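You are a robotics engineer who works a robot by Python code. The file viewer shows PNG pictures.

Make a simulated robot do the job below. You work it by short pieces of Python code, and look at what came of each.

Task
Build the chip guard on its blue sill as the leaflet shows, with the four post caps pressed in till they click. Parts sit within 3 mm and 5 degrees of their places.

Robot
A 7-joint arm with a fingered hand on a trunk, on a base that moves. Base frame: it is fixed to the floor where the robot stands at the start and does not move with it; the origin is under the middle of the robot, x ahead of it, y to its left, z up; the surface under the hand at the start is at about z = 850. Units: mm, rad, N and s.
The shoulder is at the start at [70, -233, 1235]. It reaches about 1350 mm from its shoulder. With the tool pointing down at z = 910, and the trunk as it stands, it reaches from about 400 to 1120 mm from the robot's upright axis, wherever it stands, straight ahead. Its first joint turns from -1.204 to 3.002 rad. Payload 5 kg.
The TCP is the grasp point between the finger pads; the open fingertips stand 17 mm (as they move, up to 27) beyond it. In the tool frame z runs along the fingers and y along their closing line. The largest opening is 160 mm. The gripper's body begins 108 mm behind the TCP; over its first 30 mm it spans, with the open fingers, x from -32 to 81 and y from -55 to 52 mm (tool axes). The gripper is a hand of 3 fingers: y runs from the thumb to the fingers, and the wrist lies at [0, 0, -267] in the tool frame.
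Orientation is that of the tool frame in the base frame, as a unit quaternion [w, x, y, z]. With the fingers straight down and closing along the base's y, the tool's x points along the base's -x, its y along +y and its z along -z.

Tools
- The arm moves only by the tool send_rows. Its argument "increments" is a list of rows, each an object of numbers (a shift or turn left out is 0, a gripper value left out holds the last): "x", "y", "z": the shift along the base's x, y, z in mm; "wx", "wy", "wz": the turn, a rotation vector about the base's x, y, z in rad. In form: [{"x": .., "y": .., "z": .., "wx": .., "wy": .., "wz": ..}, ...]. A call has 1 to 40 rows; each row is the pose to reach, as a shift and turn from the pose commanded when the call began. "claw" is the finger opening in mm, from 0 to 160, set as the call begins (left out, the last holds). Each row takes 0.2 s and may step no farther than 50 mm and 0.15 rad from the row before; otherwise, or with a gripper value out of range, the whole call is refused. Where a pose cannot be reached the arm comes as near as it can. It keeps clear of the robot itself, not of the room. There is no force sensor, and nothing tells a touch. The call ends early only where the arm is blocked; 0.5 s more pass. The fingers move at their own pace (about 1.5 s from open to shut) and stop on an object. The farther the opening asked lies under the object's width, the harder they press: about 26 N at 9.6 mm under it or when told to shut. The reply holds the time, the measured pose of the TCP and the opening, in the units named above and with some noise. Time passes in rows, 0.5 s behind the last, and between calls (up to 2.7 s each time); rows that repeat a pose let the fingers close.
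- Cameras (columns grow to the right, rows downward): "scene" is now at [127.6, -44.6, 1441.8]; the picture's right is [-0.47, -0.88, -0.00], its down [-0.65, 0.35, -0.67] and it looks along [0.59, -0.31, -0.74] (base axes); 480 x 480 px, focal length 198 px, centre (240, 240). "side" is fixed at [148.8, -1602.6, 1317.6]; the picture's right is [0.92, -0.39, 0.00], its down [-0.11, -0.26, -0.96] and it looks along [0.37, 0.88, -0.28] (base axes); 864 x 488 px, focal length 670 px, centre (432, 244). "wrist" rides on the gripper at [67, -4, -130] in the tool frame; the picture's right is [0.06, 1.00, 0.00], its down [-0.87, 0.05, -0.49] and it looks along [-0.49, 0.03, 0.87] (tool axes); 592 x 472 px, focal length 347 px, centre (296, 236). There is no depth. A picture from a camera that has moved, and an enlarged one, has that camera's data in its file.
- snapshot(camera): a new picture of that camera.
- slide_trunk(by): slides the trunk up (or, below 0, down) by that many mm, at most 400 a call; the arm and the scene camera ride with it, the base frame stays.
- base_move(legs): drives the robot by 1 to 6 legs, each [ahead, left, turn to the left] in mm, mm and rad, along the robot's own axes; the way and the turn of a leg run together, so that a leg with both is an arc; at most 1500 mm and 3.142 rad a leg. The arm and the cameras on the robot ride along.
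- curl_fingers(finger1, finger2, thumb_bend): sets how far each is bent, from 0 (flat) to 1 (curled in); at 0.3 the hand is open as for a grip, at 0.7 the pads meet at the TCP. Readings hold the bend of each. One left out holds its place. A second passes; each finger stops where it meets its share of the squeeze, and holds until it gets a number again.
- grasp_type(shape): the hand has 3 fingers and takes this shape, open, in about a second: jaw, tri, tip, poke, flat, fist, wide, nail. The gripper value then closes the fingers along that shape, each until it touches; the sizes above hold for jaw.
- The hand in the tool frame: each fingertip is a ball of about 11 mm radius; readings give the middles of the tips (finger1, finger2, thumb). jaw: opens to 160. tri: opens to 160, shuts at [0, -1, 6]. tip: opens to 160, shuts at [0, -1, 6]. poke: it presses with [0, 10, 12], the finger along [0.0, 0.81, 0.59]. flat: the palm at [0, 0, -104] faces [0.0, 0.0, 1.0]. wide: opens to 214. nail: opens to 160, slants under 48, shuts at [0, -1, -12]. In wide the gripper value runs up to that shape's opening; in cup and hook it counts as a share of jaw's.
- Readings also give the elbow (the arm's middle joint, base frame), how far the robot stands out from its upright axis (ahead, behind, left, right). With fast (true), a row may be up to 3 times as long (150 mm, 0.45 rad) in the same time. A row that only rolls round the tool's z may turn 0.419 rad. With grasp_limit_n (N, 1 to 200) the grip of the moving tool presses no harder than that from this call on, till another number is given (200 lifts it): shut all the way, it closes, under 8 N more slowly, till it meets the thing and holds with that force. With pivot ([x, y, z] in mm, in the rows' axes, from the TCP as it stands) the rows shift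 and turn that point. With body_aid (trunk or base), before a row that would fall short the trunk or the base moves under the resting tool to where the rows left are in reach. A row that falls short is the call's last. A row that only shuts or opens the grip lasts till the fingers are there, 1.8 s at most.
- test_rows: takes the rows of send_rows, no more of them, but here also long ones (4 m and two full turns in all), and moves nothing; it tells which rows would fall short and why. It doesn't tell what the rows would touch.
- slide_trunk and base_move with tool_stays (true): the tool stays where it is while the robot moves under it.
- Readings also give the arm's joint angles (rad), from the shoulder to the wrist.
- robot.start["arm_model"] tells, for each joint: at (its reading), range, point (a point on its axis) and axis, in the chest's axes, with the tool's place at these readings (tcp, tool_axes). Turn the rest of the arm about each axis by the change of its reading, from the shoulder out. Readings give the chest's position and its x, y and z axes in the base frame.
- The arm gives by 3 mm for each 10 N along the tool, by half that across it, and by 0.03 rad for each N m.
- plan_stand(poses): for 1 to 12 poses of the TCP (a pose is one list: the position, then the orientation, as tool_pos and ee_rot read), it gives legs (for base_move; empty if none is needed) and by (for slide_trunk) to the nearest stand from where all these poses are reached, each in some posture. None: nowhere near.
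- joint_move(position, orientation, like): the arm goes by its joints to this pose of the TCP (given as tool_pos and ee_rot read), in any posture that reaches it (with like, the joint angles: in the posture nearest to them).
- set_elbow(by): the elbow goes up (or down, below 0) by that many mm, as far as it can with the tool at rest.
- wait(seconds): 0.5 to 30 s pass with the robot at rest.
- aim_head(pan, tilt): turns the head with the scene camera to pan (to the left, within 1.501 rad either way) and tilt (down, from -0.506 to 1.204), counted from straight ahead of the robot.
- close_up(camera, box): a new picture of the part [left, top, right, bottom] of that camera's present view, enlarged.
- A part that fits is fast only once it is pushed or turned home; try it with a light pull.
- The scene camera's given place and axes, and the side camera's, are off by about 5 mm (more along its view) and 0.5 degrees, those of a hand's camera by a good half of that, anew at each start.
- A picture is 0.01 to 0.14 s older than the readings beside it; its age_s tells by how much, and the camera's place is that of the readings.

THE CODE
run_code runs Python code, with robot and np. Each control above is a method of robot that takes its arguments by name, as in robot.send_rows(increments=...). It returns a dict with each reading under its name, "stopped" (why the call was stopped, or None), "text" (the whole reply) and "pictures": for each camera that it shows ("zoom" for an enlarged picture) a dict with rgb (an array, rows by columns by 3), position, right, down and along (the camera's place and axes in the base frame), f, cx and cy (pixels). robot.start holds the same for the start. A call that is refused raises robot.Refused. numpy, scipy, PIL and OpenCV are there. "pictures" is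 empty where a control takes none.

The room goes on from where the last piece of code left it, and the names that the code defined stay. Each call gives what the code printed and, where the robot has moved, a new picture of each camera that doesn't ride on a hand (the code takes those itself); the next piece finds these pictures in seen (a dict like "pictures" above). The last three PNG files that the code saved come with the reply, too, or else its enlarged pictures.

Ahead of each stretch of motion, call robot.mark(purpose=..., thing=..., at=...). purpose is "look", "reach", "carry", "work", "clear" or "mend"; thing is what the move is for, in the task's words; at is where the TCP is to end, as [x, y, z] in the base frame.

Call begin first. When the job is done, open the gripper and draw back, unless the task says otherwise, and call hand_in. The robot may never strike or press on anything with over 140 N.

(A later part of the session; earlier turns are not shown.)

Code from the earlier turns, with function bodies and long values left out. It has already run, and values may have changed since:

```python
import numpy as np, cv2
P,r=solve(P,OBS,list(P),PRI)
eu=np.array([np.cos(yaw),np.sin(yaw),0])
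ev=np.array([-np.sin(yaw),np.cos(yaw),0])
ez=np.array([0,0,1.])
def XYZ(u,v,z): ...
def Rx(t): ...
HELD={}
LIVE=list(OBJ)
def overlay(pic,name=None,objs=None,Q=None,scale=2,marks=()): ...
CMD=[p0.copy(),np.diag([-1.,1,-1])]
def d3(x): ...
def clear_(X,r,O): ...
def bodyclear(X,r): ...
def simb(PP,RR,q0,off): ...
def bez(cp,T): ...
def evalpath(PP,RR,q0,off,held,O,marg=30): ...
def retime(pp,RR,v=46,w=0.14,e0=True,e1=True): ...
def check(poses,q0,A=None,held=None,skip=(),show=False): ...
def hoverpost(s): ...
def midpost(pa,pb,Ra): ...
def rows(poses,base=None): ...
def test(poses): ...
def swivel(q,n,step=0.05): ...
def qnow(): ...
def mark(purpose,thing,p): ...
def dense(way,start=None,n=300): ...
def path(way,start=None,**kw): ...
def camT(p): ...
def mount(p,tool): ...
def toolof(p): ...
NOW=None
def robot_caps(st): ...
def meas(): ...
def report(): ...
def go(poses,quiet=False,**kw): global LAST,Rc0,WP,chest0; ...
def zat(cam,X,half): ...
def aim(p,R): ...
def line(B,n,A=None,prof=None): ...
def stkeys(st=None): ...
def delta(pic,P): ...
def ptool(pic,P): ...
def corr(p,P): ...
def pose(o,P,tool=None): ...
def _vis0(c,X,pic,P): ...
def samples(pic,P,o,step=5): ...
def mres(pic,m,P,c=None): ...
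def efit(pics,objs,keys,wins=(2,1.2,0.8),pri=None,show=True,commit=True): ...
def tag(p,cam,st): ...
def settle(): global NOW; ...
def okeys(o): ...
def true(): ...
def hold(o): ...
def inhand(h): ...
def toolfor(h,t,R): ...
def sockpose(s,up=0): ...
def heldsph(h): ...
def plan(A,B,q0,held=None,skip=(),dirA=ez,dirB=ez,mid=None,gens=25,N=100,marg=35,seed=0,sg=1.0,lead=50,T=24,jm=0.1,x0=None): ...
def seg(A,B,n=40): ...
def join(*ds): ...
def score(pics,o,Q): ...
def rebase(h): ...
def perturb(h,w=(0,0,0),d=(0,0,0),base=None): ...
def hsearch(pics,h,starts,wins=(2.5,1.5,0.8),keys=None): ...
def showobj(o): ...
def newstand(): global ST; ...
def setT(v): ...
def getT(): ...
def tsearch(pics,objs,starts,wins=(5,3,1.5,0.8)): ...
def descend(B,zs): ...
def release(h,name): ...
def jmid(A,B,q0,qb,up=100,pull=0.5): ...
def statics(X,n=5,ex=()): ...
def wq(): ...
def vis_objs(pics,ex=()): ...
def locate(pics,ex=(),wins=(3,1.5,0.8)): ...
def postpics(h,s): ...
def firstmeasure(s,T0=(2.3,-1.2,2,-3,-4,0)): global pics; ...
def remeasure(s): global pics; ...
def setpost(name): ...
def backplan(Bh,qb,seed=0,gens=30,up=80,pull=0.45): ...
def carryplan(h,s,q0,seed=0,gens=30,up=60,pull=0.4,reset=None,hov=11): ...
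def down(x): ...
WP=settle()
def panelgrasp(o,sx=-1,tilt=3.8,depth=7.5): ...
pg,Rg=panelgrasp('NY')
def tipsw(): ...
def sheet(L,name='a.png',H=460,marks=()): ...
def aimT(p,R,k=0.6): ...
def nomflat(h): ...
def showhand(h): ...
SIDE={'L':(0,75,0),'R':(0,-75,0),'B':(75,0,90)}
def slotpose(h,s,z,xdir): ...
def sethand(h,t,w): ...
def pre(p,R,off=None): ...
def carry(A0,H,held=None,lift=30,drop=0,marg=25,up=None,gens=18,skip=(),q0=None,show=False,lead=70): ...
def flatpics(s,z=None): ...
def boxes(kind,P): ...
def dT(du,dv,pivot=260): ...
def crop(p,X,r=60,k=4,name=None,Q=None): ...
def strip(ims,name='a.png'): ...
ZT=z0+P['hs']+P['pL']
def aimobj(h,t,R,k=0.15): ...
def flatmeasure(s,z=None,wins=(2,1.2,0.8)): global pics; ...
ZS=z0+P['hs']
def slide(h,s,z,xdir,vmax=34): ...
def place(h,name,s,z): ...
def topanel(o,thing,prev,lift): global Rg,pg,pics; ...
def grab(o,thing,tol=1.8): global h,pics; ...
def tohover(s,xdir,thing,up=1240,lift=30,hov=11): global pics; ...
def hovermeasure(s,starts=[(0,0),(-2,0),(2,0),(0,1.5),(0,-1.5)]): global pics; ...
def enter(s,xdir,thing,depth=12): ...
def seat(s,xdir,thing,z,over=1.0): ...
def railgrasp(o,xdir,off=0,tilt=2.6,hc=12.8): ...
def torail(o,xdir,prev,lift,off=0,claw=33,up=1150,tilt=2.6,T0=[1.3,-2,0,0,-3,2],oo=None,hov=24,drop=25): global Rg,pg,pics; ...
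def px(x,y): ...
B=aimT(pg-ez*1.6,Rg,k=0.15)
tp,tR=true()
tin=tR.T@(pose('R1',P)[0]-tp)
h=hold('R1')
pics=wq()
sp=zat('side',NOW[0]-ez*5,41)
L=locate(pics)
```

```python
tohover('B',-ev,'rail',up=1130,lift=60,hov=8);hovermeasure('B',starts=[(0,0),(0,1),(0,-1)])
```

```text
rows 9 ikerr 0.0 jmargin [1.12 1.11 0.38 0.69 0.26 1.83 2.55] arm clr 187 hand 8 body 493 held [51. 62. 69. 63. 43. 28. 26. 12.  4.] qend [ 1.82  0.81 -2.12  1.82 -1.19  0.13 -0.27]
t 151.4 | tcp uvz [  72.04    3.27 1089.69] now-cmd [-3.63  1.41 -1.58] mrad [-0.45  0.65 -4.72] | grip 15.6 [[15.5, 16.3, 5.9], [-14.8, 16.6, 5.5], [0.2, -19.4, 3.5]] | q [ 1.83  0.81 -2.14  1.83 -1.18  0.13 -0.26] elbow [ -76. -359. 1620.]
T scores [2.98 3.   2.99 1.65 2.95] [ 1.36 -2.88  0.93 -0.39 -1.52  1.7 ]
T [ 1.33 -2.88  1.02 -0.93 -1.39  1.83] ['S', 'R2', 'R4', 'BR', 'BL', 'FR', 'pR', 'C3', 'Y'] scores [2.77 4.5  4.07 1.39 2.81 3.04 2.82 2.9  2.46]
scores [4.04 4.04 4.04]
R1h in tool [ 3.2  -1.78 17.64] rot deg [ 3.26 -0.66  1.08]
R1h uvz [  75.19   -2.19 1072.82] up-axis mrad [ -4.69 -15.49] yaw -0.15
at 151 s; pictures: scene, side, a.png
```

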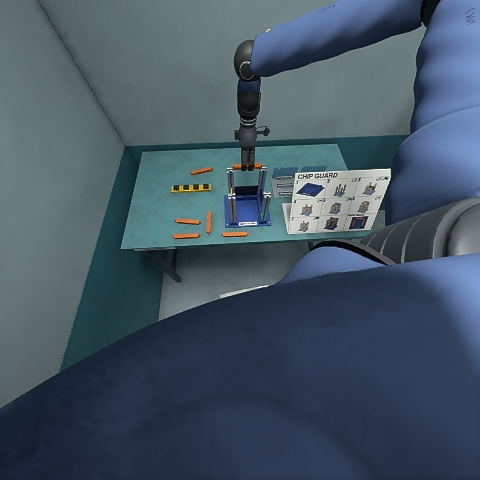

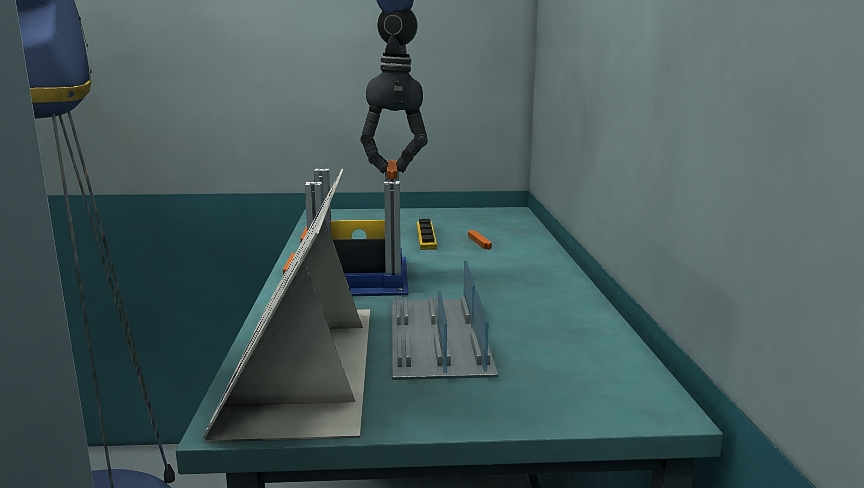

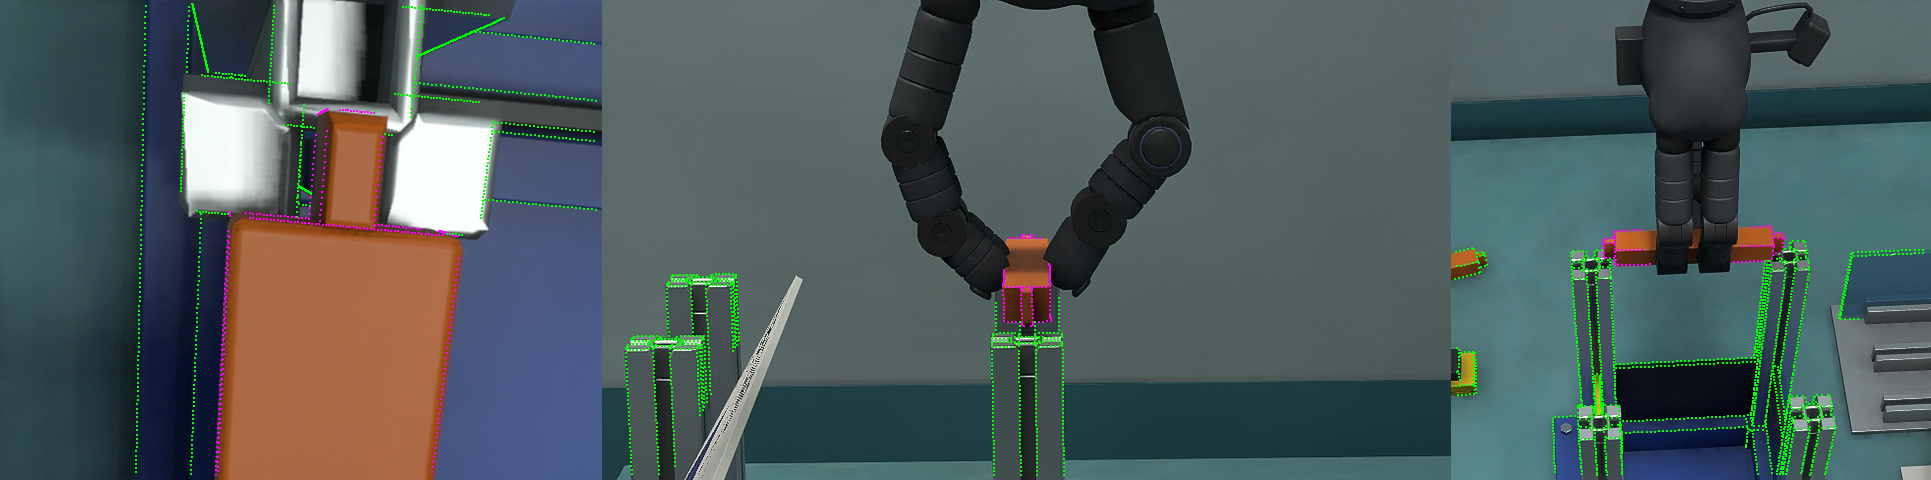

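```python
HELD[h]=(inhand(h)[0]+[-0.3,0,0],inhand(h)[1]);[P.__setitem__(k,0.) for k in okeys(h)]
ZR=ZS+70
if enter('B',-ev,'rail',depth=10): seat('B',-ev,'rail',ZR,over=0.7)
sheet([pics[1],pics[7]],H=440)
```

```text
t 153.0 | tcp uvz [  72.4     4.13 1074.81] now-cmd [-2.91  0.04 -0.37] mrad [ 2.62 -0.82 -0.34] | grip 15.9 [[15.5, 16.3, 5.9], [-14.8, 16.6, 5.5], [-0.1, -20.1, 4.2]] | q [ 1.81  0.79 -2.14  1.81 -1.17  0.12 -0.26] elbow [ -65. -348. 1615.]
T [ 1.34 -1.95  0.41  1.46 -2.05  0.59] ['S', 'R2', 'R4', 'BR', 'BL', 'FR', 'pR', 'Y'] scores [2.42 4.39 4.12 1.75 2.77 1.46 2.85 2.49]
R1h in tool [ 3.23 -1.82 17.49] rot deg [ 3.3  -0.57  1.04]
R1h uvz [  75.21    0.55 1057.86] up-axis mrad [-2.25 -0.87] yaw 0.22
score 4.008988238370202
entered True
t 154.6 | tcp uvz [ 71.92   4.94 971.97] now-cmd [-3.24  1.38  1.58] mrad [ 4.06 -1.45  1.96] | grip 15.9 [[15.5, 16.3, 5.9], [-14.8, 16.6, 5.5], [-0.2, -19.6, 3.9]] | q [ 1.68  0.75 -2.18  1.73 -1.05  0.04 -0.3 ] elbow [ -52. -327. 1559.]
T [ 1.75 -2.8  -0.04  0.04 -3.13  0.83] ['S', 'R2', 'R3', 'R4', 'BR', 'BL', 'FR', 'Y'] scores [2.65 4.26 3.96 4.47 3.76 3.64 1.75 2.5 ]
R1h in tool [ 3.3  -1.82 16.65] rot deg [ 3.21 -0.08  1.05]
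R1h uvz [ 75.49  -0.6  954.97] up-axis mrad [0.47 4.64] yaw 0.1
score 4.677156934286084
wanted z 953.7673406895378
at 155 s; pictures: scene, side, a.png
```

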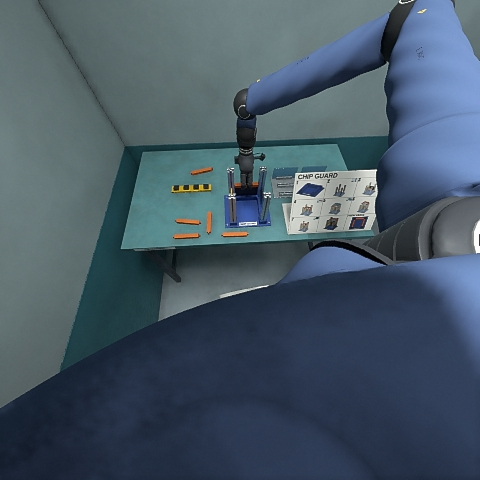

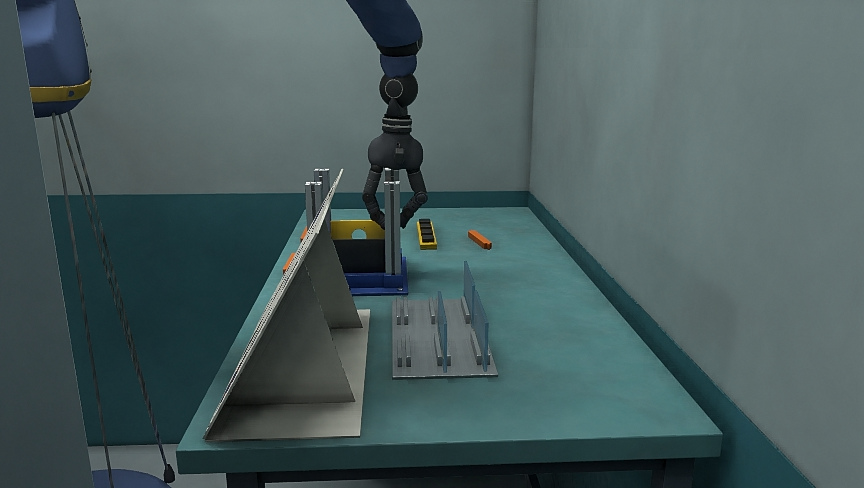

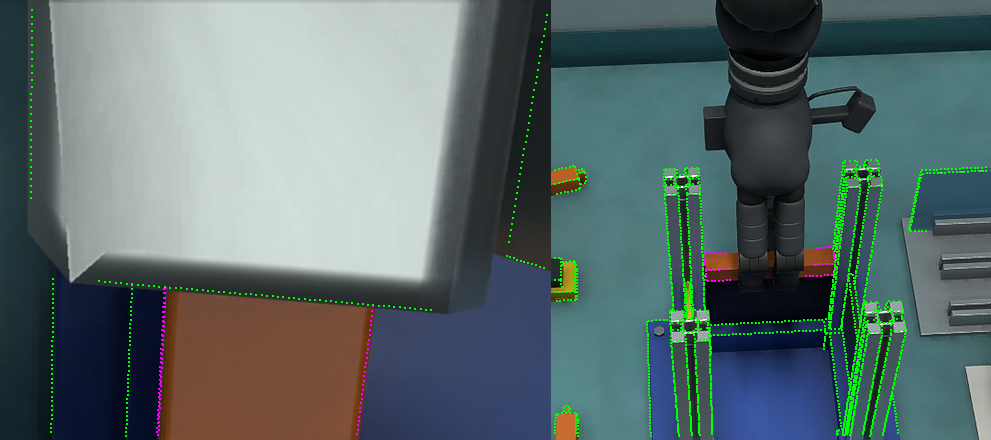

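```python
place(h,'mB','B',ZR)
torail('R3',-eu,'rail',80,claw=30,T0=[1.5,-0.5,0,0,-3,0],drop=40,oo=-1.2*eu+0.5*ev)
sheet([WP,zat('scene',NOW[0],40)],marks=tipsw(),H=440)
```

```text
rows 18 ikerr 0.0 jmargin [1.13 0.91 0.39 0.55 0.24 1.77 1.33] arm clr 164 hand 1 body 418 held  qend [ 1.44  0.51 -2.    1.82 -1.06 -0.24  1.65]
t 159.9 | tcp uvz [-70.91 201.03 893.37] now-cmd [-3.34  2.22  0.4 ] mrad [-3.82  1.58 -0.3 ] | grip 30.5 [[14.3, 24.7, 6.5], [-15.9, 26.3, 6.9], [-0.3, -27.1, 5.5]] | q [ 1.42  0.5  -2.    1.81 -1.07 -0.25  1.65] elbow [ -27. -194. 1445.]
T scores [4.05 4.04 4.05 4.05 4.05] [-0.03  0.21 -0.76  0.86  1.13 -0.06]
T [-0.18  0.26 -0.79 -1.05 -2.27 -0.39] ['S', 'R2', 'R3', 'R4', 'R5', 'FL', 'C1', 'Y'] scores [2.55 4.29 3.15 4.58 4.31 3.33 3.85 4.59]
err [-2.4   1.91 23.61]
at 160 s; pictures: scene, side, a.png
```

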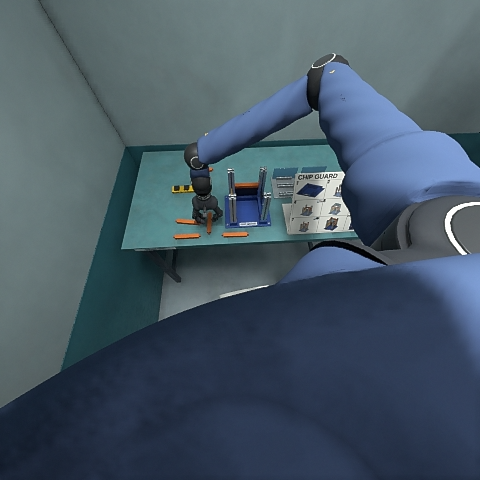

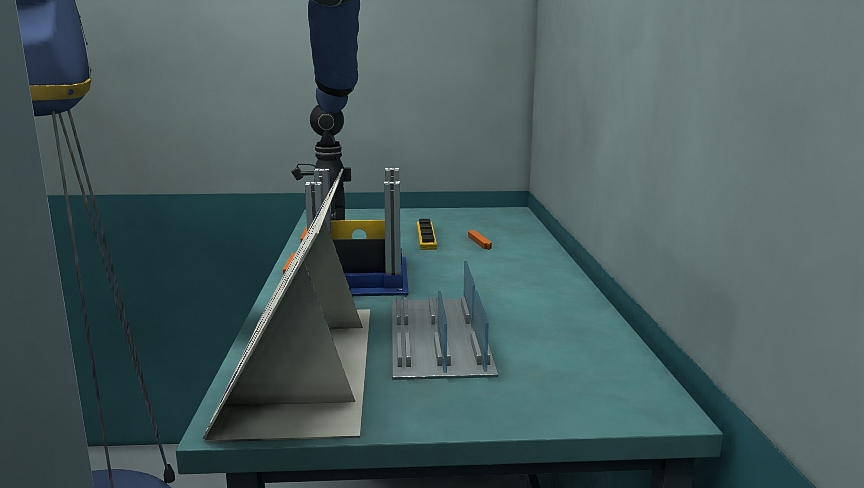

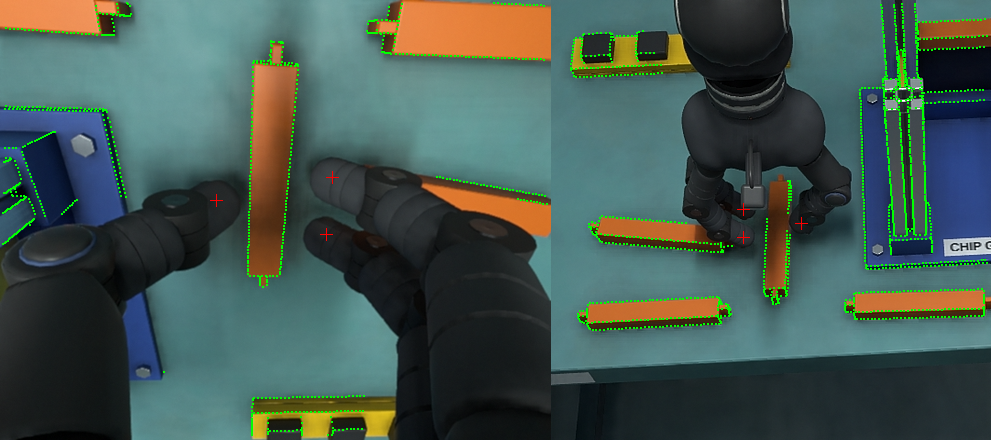

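```python
def grabrail(o,dz=2.3):
    global h,pics
    B=aimT(pg-ez*dz,Rg,k=0.15);mark('reach','rail',pg);go(line(B,4))
    pics=wq();locate(pics);e=d3(true()[0]-pg);print('err',e)
    assert abs((true()[0]-pg)@Rg[:,1])<2.5 and e[2]<0.8
    go([tuple(CMD)],claw=0);h=hold(o);WP['objs']=list(LIVE)
    pics=wq();L=locate(pics,wins=(1.5,0.8))
    hsearch(pics,h,[((0,0,0),(0,y,0)) for y in(0,-1.3,1)])
    efit(pics,[h]+L,okeys(h)+stkeys(),wins=(1.2,0.8),show=False);showhand(h);showobj(h)
grabrail('R3');overlay(WP,'a.png',scale=1)
```

```text
t 160.9 | tcp uvz [-69.48 198.8  869.03] now-cmd [-4.11  1.69  1.92] mrad [-7.22 -0.47 -1.8 ] | grip 30.9 [[14.3, 24.7, 6.5], [-15.9, 26.3, 6.9], [-0.3, -27.1, 5.5]] | q [ 1.41  0.5  -2.02  1.78 -1.04 -0.26  1.62] elbow [ -29. -185. 1433.]
T [ 1.77  0.2  -0.24 -2.04 -0.77  1.24] ['S', 'R2', 'R3', 'R5', 'Y'] scores [3.82 4.33 3.28 4.04 4.83]
err [ 0.89  0.27 -0.17]
t 162.3 | tcp uvz [-67.5  199.49 868.7 ] now-cmd [-2.13  2.38  1.59] mrad [-2.57  0.54 -0.65] | grip 16.4 [[15.0, 16.9, 5.9], [-14.7, 16.4, 5.9], [0.4, -19.8, 4.1]] | q [ 1.4   0.5  -2.02  1.78 -1.04 -0.26  1.62] elbow [ -28. -189. 1430.]
T [ 0.7   0.85 -0.4  -9.96  2.47  4.95] ['S', 'R2', 'R5', 'Y'] scores [2.77 3.44 3.81 3.8 ]
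scores [3.34 3.28 3.33]
R3h in tool [ 1.47 -1.94 16.69] rot deg [2.6  0.23 0.32]
R3h uvz [-68.77 198.92 851.65] up-axis mrad [ 6.54 -0.78] yaw -1.72
at 162 s; pictures: scene, side, a.png
```

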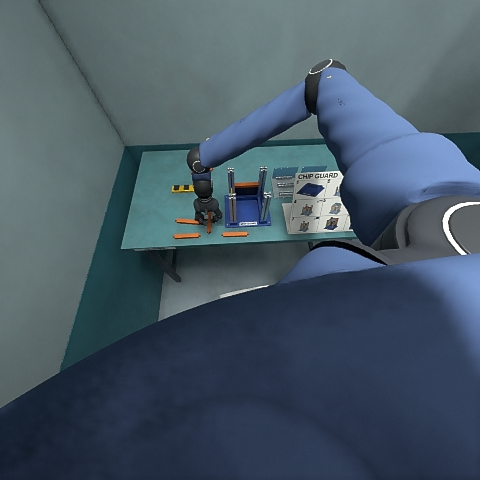

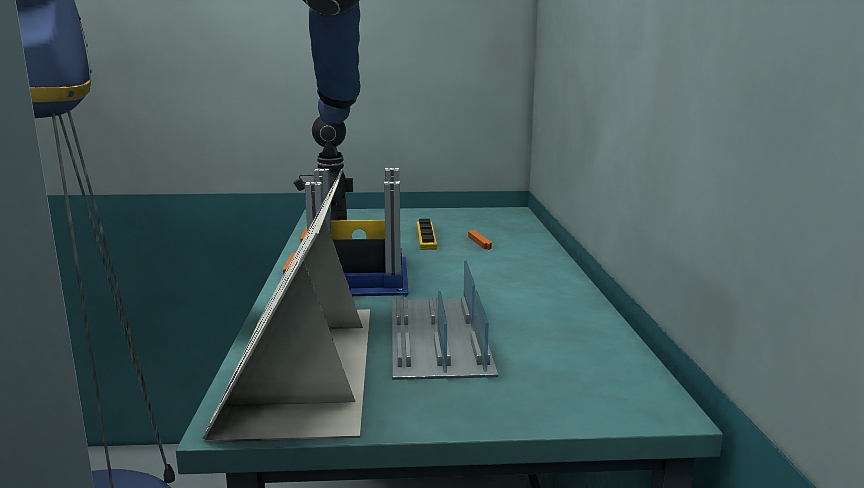

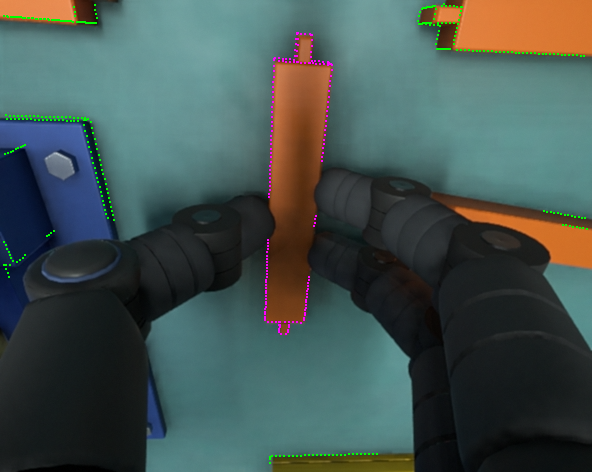

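```python
tohover('L',-eu,'rail',up=1140,lift=50,hov=9);hovermeasure('L',starts=[(0,0),(0,1),(0,-1)])
```

```text
rows 11 ikerr 0.0 jmargin [1.23 0.91 0.56 0.52 0.21 1.76 1.35] arm clr 148 hand -9 body 420 held [10. 38. 65. 94. 81. 61. 38. 27. 26. 12.  5.] qend [ 1.71  0.79 -1.94  1.99 -1.24 -0.02  1.52]
t 165.0 | tcp uvz [  -0.13   76.41 1090.95] now-cmd [-3.12  1.41 -1.39] mrad [-2.89  1.48 -0.56] | grip 16.4 [[15.0, 16.9, 5.9], [-14.7, 16.4, 5.9], [0.4, -19.8, 4.1]] | q [ 1.71  0.79 -1.94  2.   -1.25 -0.03  1.52] elbow [ -58. -343. 1578.]
T scores [2.76 2.75 2.33 2.76 2.76] [ 0.47 -0.1   0.78 -1.7   1.55  0.79]
T [ 0.45 -0.1   0.72 -1.81  1.54  0.82] ['S', 'R4', 'BR', 'BL', 'FR', 'FL', 'pL', 'pR'] scores [3.09 3.72 2.25 2.47 3.02 1.6  1.05 3.27]
scores [3.82 3.8  3.8 ]
R3h in tool [ 1.13 -1.79 17.53] rot deg [ 2.03 -0.63  0.47]
R3h uvz [  -0.66   75.33 1073.84] up-axis mrad [-12.41  -5.17] yaw -0.16
at 165 s; pictures: scene, side, a.png
```

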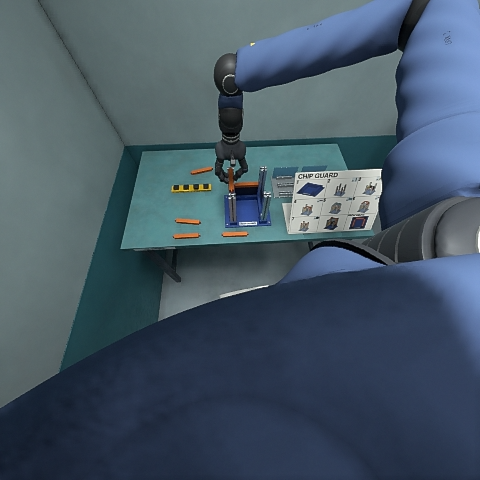

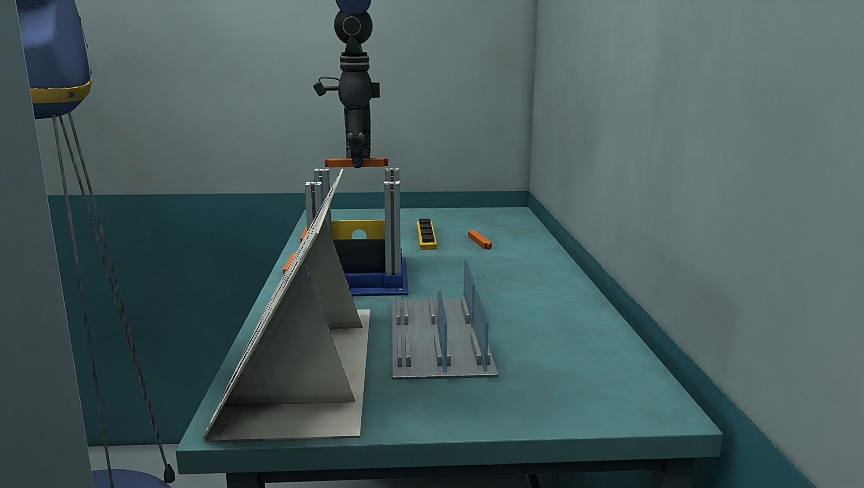

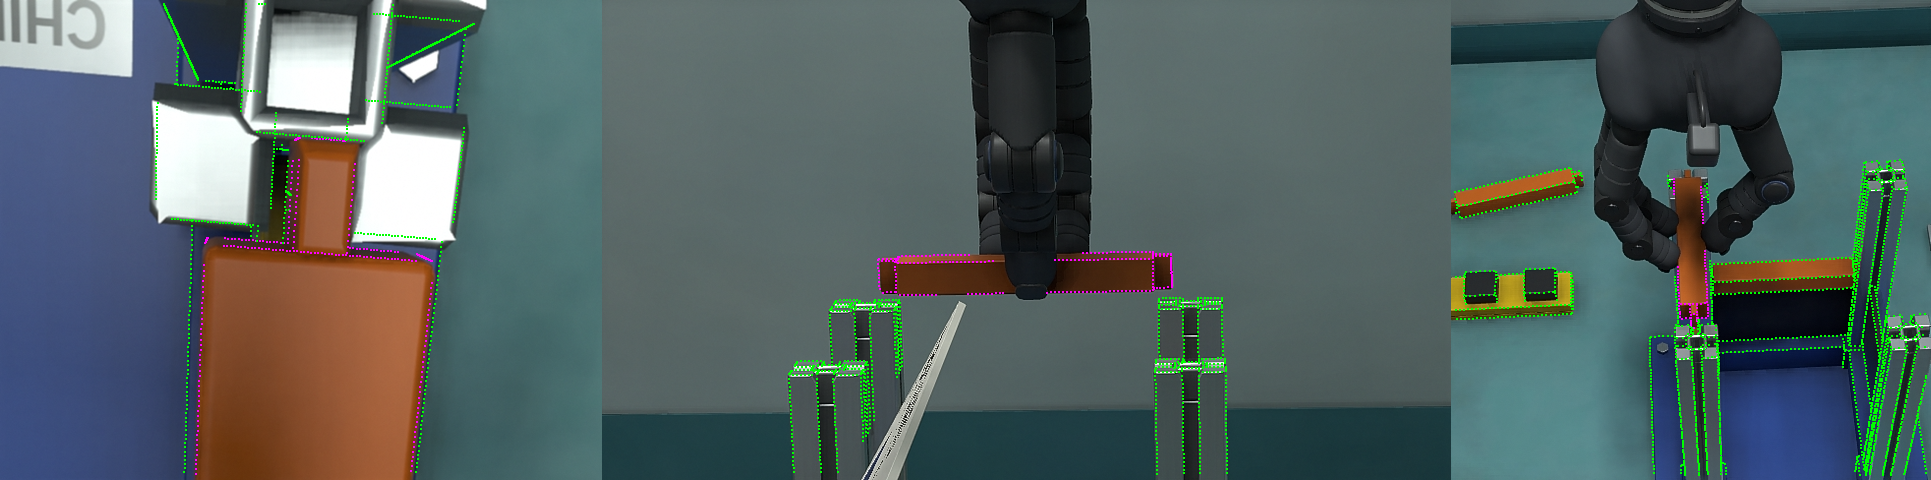

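```python
if enter('L',-eu,'rail',depth=10): seat('L',-eu,'rail',ZR,over=0.7)
sheet([pics[6],pics[7]],H=400)
```

```text
t 166.5 | tcp uvz [   0.37   75.61 1076.1 ] now-cmd [-3.34  0.78  0.84] mrad [-5.36 -2.57 -3.12] | grip 16.3 [[15.0, 16.9, 5.9], [-14.7, 16.4, 5.9], [0.4, -19.8, 4.1]] | q [ 1.7   0.77 -1.96  1.98 -1.23 -0.03  1.52] elbow [ -56. -334. 1572.]
T [ 0.97  0.92 -0.54 -0.75  2.63  1.59] ['S', 'R4', 'R6', 'BR', 'BL', 'FR', 'FL', 'pR'] scores [3.15 3.59 3.82 2.06 2.45 3.11 1.98 3.32]
R3h in tool [ 1.3  -1.72 17.25] rot deg [ 1.65 -0.58  0.42]
R3h uvz [  -0.41   75.68 1058.17] up-axis mrad [-1.76 -4.42] yaw -0.07
score 3.8994633251611743
entered True
t 168.3 | tcp uvz [  1.87  76.48 973.48] now-cmd [-2.27  2.25  3.33] mrad [-0.36 -3.99 -2.36] | grip 16.3 [[15.0, 16.9, 5.9], [-14.7, 16.4, 5.9], [0.4, -19.8, 4.1]] | q [ 1.55  0.74 -1.99  1.88 -1.13 -0.14  1.44] elbow [ -50. -319. 1511.]
T [-0.3   0.61 -1.69 -0.63  1.81 -1.55] ['S', 'mB', 'R4', 'R6', 'BL', 'FR', 'FL', 'pR'] scores [2.79 3.67 3.7  3.17 3.86 1.01 1.97 5.48]
R3h in tool [ 1.05 -1.75 17.15] rot deg [ 1.68 -0.51  0.34]
R3h uvz [  0.23  75.77 954.58] up-axis mrad [-1.07 -4.43] yaw -0.04
score 4.350184139969031
wanted z 953.7673406895378
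at 168 s; pictures: scene, side, a.png
```

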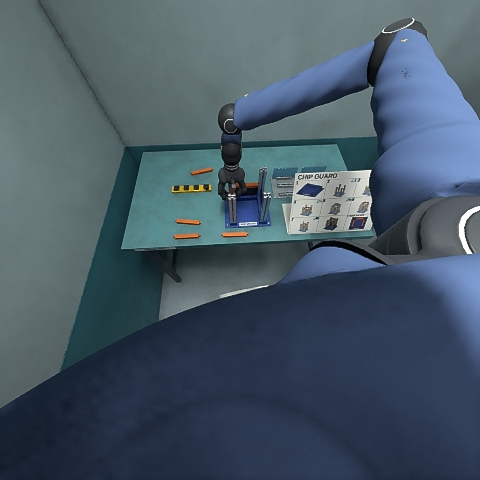

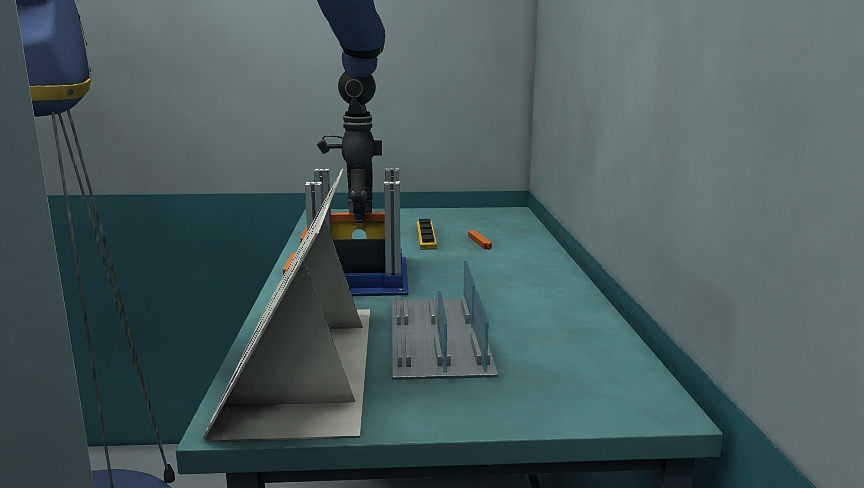

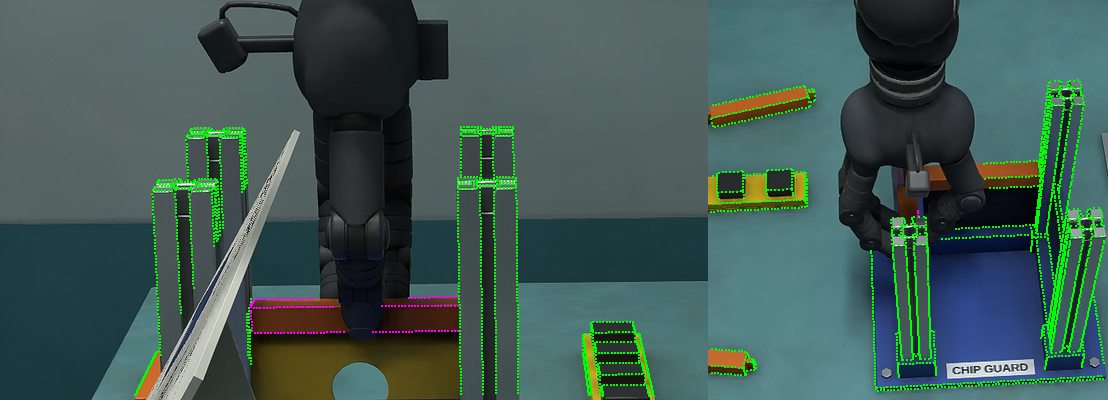

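```python
place(h,'mL','L',ZR)
torail('R4',-ev,'rail',60,claw=31,T0=[0.8,-2,-0.5,0,-5,0],drop=15,oo=-1.8*eu-0.3*ev,up=1080)
overlay(WP,'b.png',scale=1,marks=tipsw())
e=d3(true()[0]-pg);assert np.abs(e[:2]).max()<4 and score(pics,'R4',P)>2.5
grabrail('R4');overlay(WP,'a.png',scale=1)
```

```text
rows 15 ikerr 0.0 jmargin [1.35 0.66 0.46 0.59 0.27 1.89 1.54] arm clr 226 hand 10 body 434 held  qend [ 1.51  0.26 -2.11  1.61 -1.01 -0.03  0.27]
t 172.7 | tcp uvz [-60.27 307.74 894.02] now-cmd [-2.84 -0.52  1.05] mrad [-4.24  1.97 -4.58] | grip 31.4 [[15.2, 26.0, 6.0], [-15.1, 26.0, 5.9], [0.3, -26.3, 4.8]] | q [ 1.51  0.26 -2.11  1.61 -1.01 -0.04  0.27] elbow [ -25.  -56. 1483.]
T scores [4.21 4.2  4.2  4.21 4.19] [ 1.89 -0.33 -1.48  1.15  4.37  2.4 ]
T [ 1.89 -0.33 -1.49  1.11  4.44  2.4 ] ['R4', 'R5'] scores [3.97 4.44]
err [ 0.85  0.1  23.57]
t 174.0 | tcp uvz [-62.06 309.89 869.15] now-cmd [-3.65  1.94  1.95] mrad [ 2.34 -4.86  2.06] | grip 31.5 [[15.2, 26.0, 6.0], [-15.1, 26.0, 5.9], [0.3, -26.3, 4.8]] | q [ 1.48  0.25 -2.12  1.58 -0.98 -0.07  0.25] elbow [ -29.  -49. 1469.]
T [ 1.66 -2.44 -0.86  1.46  2.72  1.32] ['R4', 'R5'] scores [3.58 4.58]
err [-0.44  0.18 -0.68]
t 175.1 | tcp uvz [-62.06 309.96 868.73] now-cmd [-3.65  2.01  1.54] mrad [ 2.16 -5.4   2.55] | grip 17.1 [[14.5, 18.2, 6.2], [-14.7, 18.8, 5.9], [0.5, -18.4, 4.2]] | q [ 1.48  0.25 -2.12  1.58 -0.98 -0.07  0.25] elbow [ -29.  -49. 1469.]
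T [ 2.   -2.38  0.63 -4.51 -4.58  3.73] ['R5'] scores [4.73]
scores [3.81 3.81 3.61]
R4h in tool [ 0.6  -1.17 16.62] rot deg [2.93 0.98 0.61]
R4h uvz [-58.75 307.79 852.72] up-axis mrad [-20.44  14.47] yaw -9.08
at 175 s; pictures: scene, side, b.png, a.png
```

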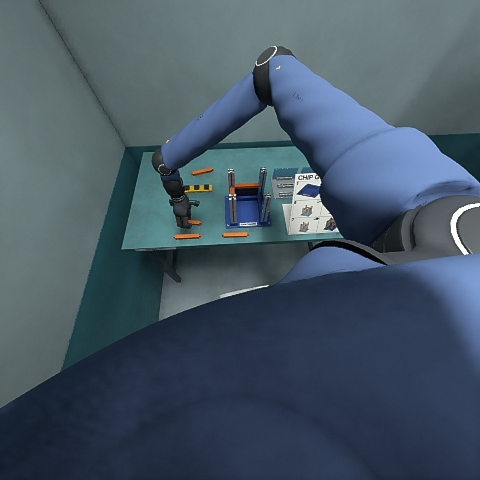

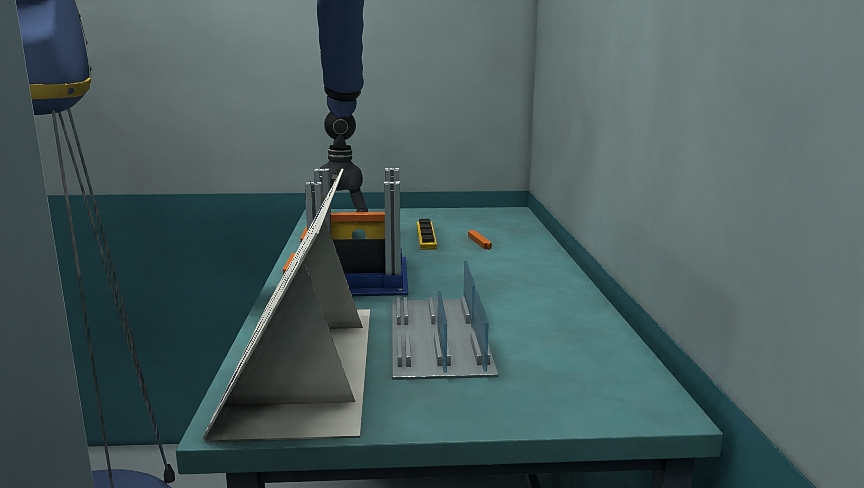

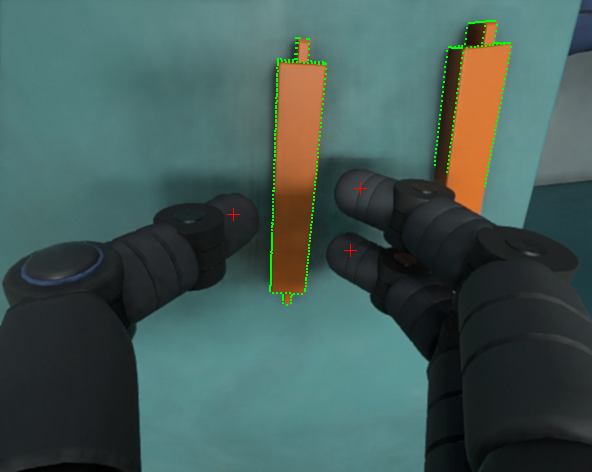

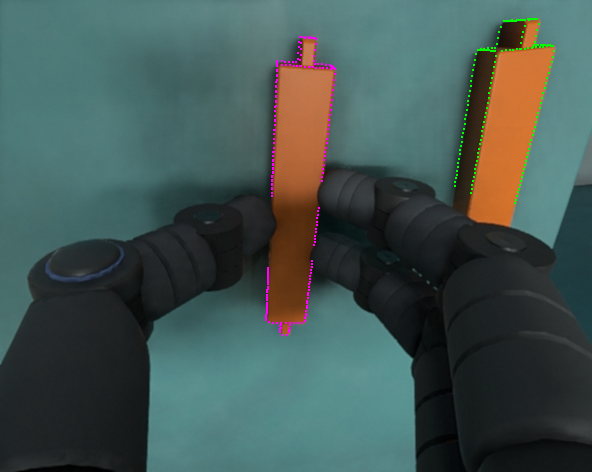

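```python
t,R=inhand(h);sethand(h,[t[0],t[1],17.4],[2.6,-0.3,0.6])
tohover('R',-eu,'rail',up=1170,lift=30,hov=10);hovermeasure('R',starts=[(0,0),(0,1),(0,-1)])
```

```text
rows 17 ikerr 0.0 jmargin [1.19 0.66 0.46 0.45 0.2  1.95 1.68] arm clr 214 hand 4 body 434 held [10. 39. 73. 96. 76. 62. 51. 41. 35. 33. 37. 37. 51. 36. 21. 14.  6.] qend [ 1.76  1.06 -2.01  2.06 -1.24 -0.03  1.3 ]
t 179.0 | tcp uvz [  -1.71  -75.18 1094.8 ] now-cmd [-3.99  0.63  0.8 ] mrad [-0.74 -2.03 -4.09] | grip 17.0 [[14.5, 18.2, 6.2], [-14.7, 18.8, 5.9], [0.5, -18.4, 4.2]] | q [ 1.77  1.05 -2.01  2.07 -1.25 -0.03  1.32] elbow [-136. -476. 1582.]
T scores [2.83 2.83 2.84 2.83 2.79] [ 1.69  0.26 -1.37 -1.49  3.05  3.24]
T [ 1.77  0.25 -1.38 -1.47  3.38  3.23] ['S', 'mL', 'BR', 'FR', 'FL', 'pL'] scores [2.62 4.07 2.41 1.79 3.45 2.72]
scores [4.03 4.03 4.03]
R4h in tool [ 1.43 -0.95 15.93] rot deg [2.6  0.68 0.44]
R4h uvz [  -1.63  -74.62 1077.46] up-axis mrad [17.57  3.39] yaw 0.15
at 179 s; pictures: scene, side, a.png
```

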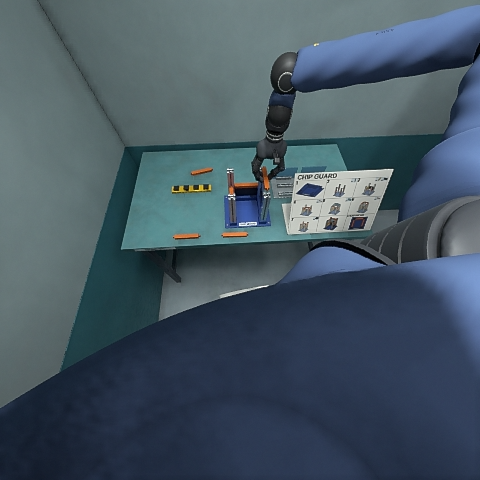

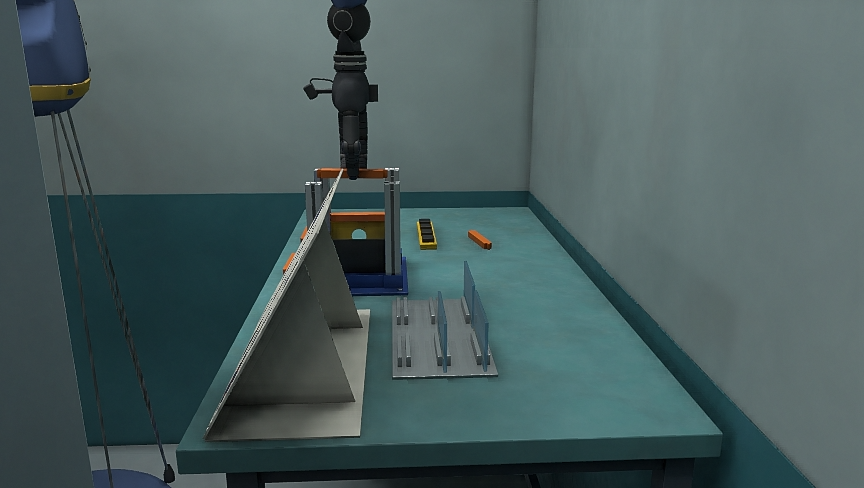

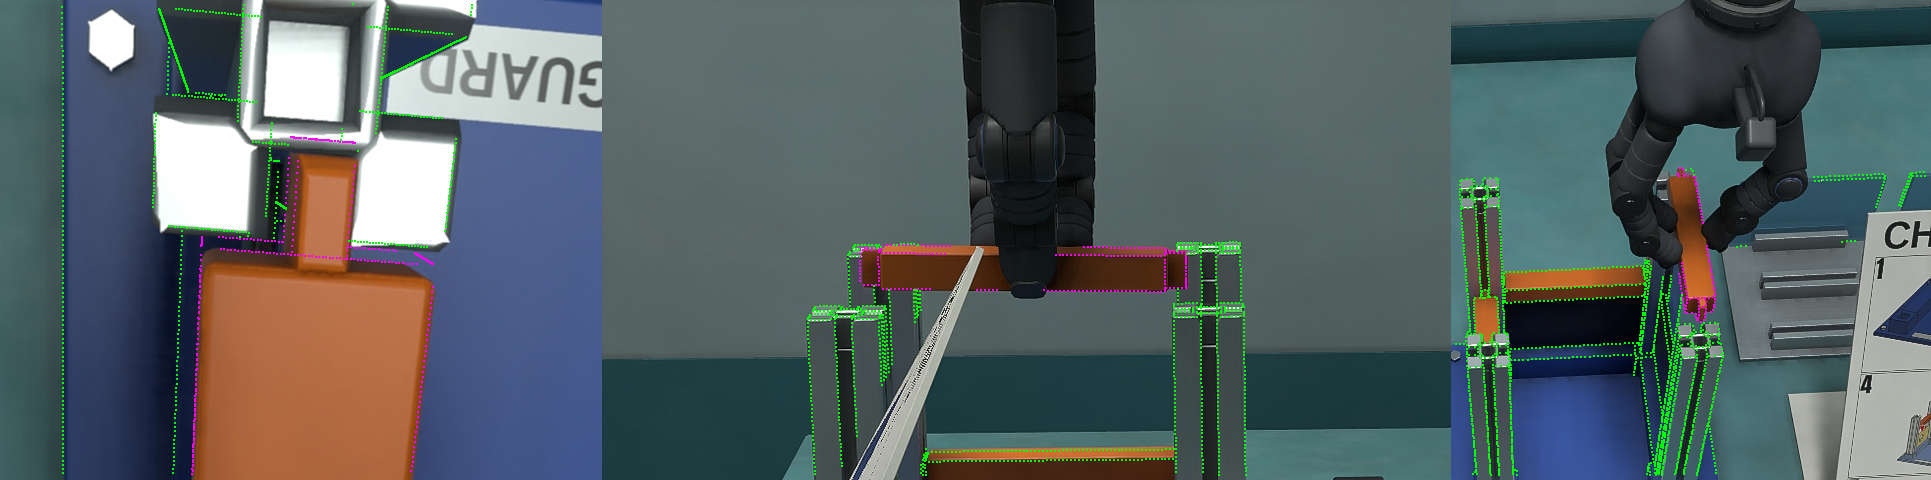

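```python
def refine(s):
    global pics
    a,b,_=SIDE[s];c=XYZ(a,b,ZT+15);ex=[zat('side',c,41)];pics+=ex
    hsearch(pics,h,[((0,0,0),(x,0,0)) for x in(-1.5,-0.7,0,0.7,1.5)],wins=(1.2,0.8))
    efit(pics,[h]+vis_objs(pics),okeys(h)+stkeys(),wins=(0.8,0.6),show=False);showhand(h);showobj(h)
    return ex[0]
e1=refine('R');c=XYZ(0,-75,ZT+12)
strip([crop(e1,c-eu*64,55),crop(e1,c+eu*64,55),overlay(pics[1],scale=1).crop((120,0,520,440))])
```

```text
scores [3.91 3.94 3.86 3.78 3.62]
R4h in tool [ 0.5  -0.65 15.93] rot deg [1.39 0.56 0.48]
R4h uvz [  -0.75  -74.32 1077.49] up-axis mrad [ 15.22 -17.76] yaw 0.11
at 179 s; pictures: a.png
```

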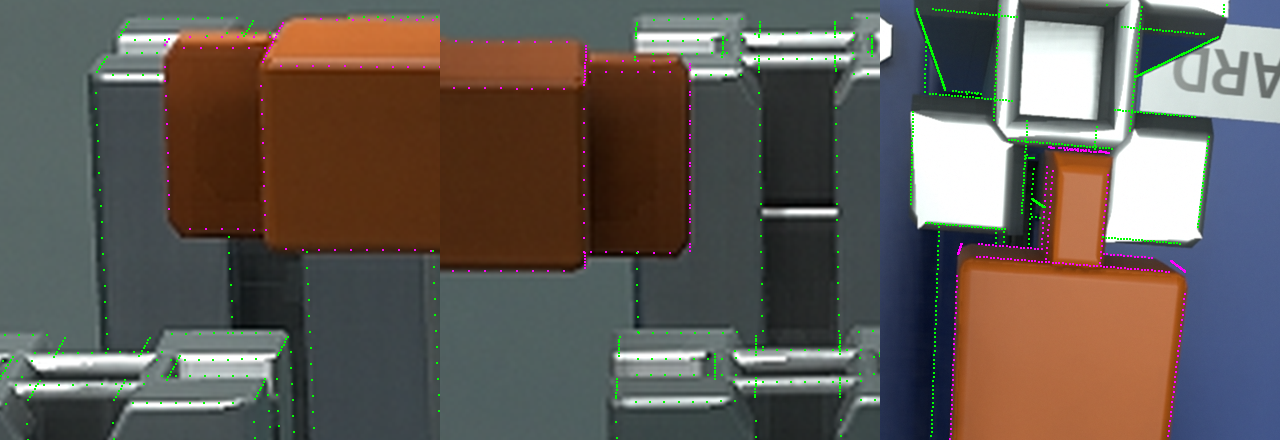

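```python
if enter('R',-eu,'rail',depth=10): seat('R',-eu,'rail',ZR,over=0.7)
sheet([pics[6],pics[7]],H=400)
```

```text
t 180.4 | tcp uvz [  -0.28  -73.97 1075.62] now-cmd [-2.77  2.28  2.16] mrad [-1.02  0.1  -0.65] | grip 17.0 [[14.5, 18.2, 6.2], [-15.5, 17.1, 5.8], [0.5, -18.4, 4.2]] | q [ 1.74  1.04 -2.02  2.06 -1.24 -0.08  1.32] elbow [-129. -465. 1571.]
T [ 0.81 -0.62 -1.8  -1.96  2.4   1.63] ['S', 'mL', 'BR', 'FR', 'FL', 'pL', 'G1'] scores [2.44 4.23 2.6  2.2  3.16 2.79 1.83]
R4h in tool [ 0.46 -0.68 16.35] rot deg [1.26 0.63 0.5 ]
R4h uvz [   0.32  -74.63 1057.48] up-axis mrad [ 2.18 -2.13] yaw 0.02
score 3.9437814557132604
entered True
t 182.0 | tcp uvz [ -0.   -74.61 971.54] now-cmd [-2.14  1.97  2.49] mrad [1.09 2.07 1.36] | grip 16.8 [[14.5, 18.2, 6.2], [-15.5, 17.1, 5.8], [0.5, -18.4, 4.2]] | q [ 1.6   1.   -2.07  1.97 -1.09 -0.18  1.26] elbow [-114. -451. 1527.]
T [ 0.04  0.26 -1.11 -1.41  0.85  1.47] ['S', 'mB', 'BR', 'FR', 'FL', 'pL'] scores [1.95 4.58 3.46 2.36 3.76 3.87]
R4h in tool [ 0.96 -0.49 15.83] rot deg [0.71 0.69 0.41]
R4h uvz [ -0.92 -74.36 954.65] up-axis mrad [  2.32 -11.38] yaw 0.17
score 4.358400738760428
wanted z 953.7673406895378
at 182 s; pictures: scene, side, a.png
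```

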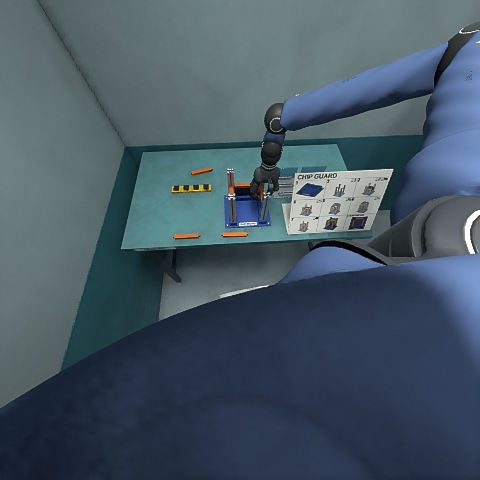

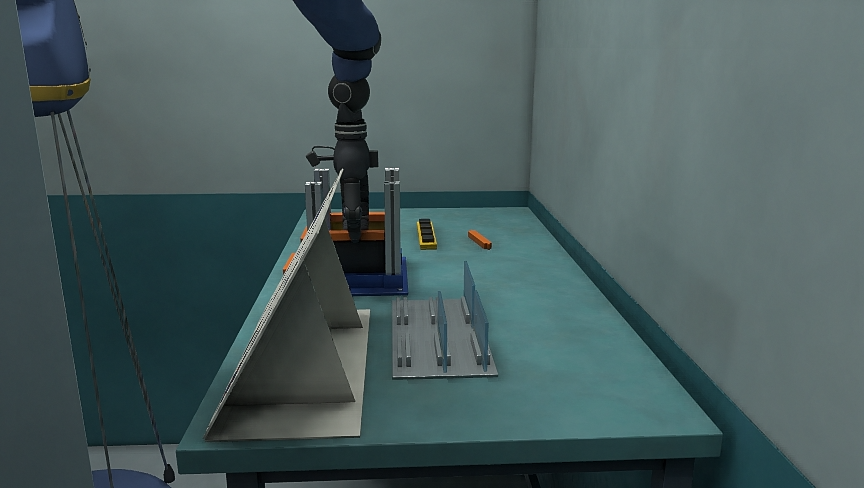

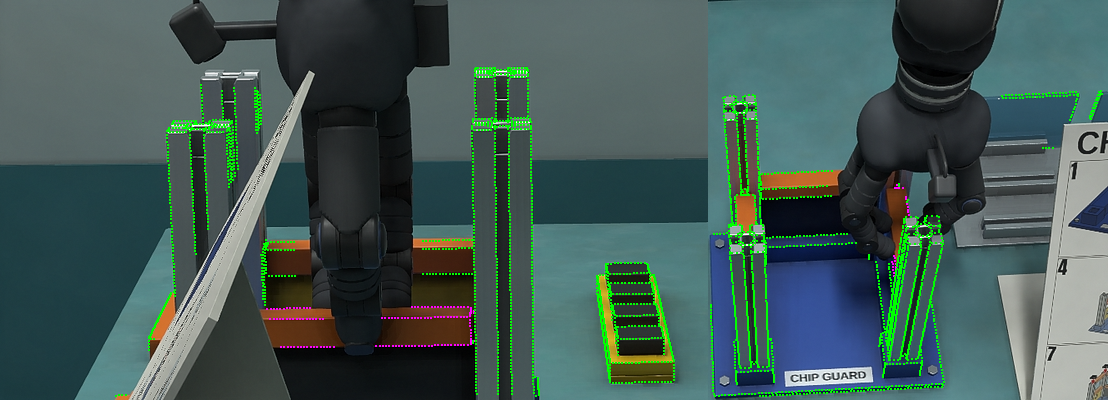

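```python
place(h,'mR','R',ZR)
def topanel(o,thing,prev,lift,claw=22,up=1150):
    global pg,Rg,pics
    pg,Rg=panelgrasp(o,tilt=4.4,depth=8);Bh=pre(pg+ez*26,Rg,off=-1.0*eu-1.0*ev-0.7*ez)
    pl=carry(tuple(CMD),Bh,None,lift=lift,drop=10,up=up,marg=28,lead=50)
    mark('clear',prev,CMD[0]);go([tuple(CMD)],claw=claw,quiet=True)
    mark('reach',thing,pg);go(pl)
    pics=wq();setT([1.4,-2.8,0,2,-2,4]);L=vis_objs(pics)
    tsearch(pics,L[:6]+([o] if o not in L[:6] else []),[np.zeros(3),eu*2,-eu*2,ev*2,-ev*2]);locate(pics,wins=(1.5,0.8))
    print('err',d3(true()[0]-pg));sheet([WP,zat('side',NOW[0]-ez*10,41)],marks=tipsw(),H=400)
topanel('G1','clear pane','rail',70,claw=28,up=1130)
```

```text
rows 17 ikerr 0.0 jmargin [1.21 1.31 0.34 0.49 0.27 1.77 1.71] arm clr 206 hand 8 body 451 held  qend [ 1.65  0.91 -2.23  1.33 -1.06  0.23 -0.78]
t 187.1 | tcp uvz [ 207.93 -226.91  957.79] now-cmd [-3.2   1.81 -0.56] mrad [2.82 2.31 0.48] | grip 27.9 [[14.3, 23.8, 5.4], [-15.2, 23.7, 5.3], [0.3, -25.6, 5.1]] | q [ 1.62  0.93 -2.17  1.33 -1.09  0.21 -0.8 ] elbow [ -91. -415. 1532.]
T scores [2.67 2.67 1.86 2.67 2.67] [ 2.03 -1.52 -1.98  3.44  1.23  1.13]
T [ 2.03 -1.52 -2.02  3.56  1.19  1.15] ['S', 'BL', 'G1'] scores [3.12 1.35 3.55]
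err [ 0.23  2.06 24.12]
at 187 s; pictures: scene, side, a.png
```

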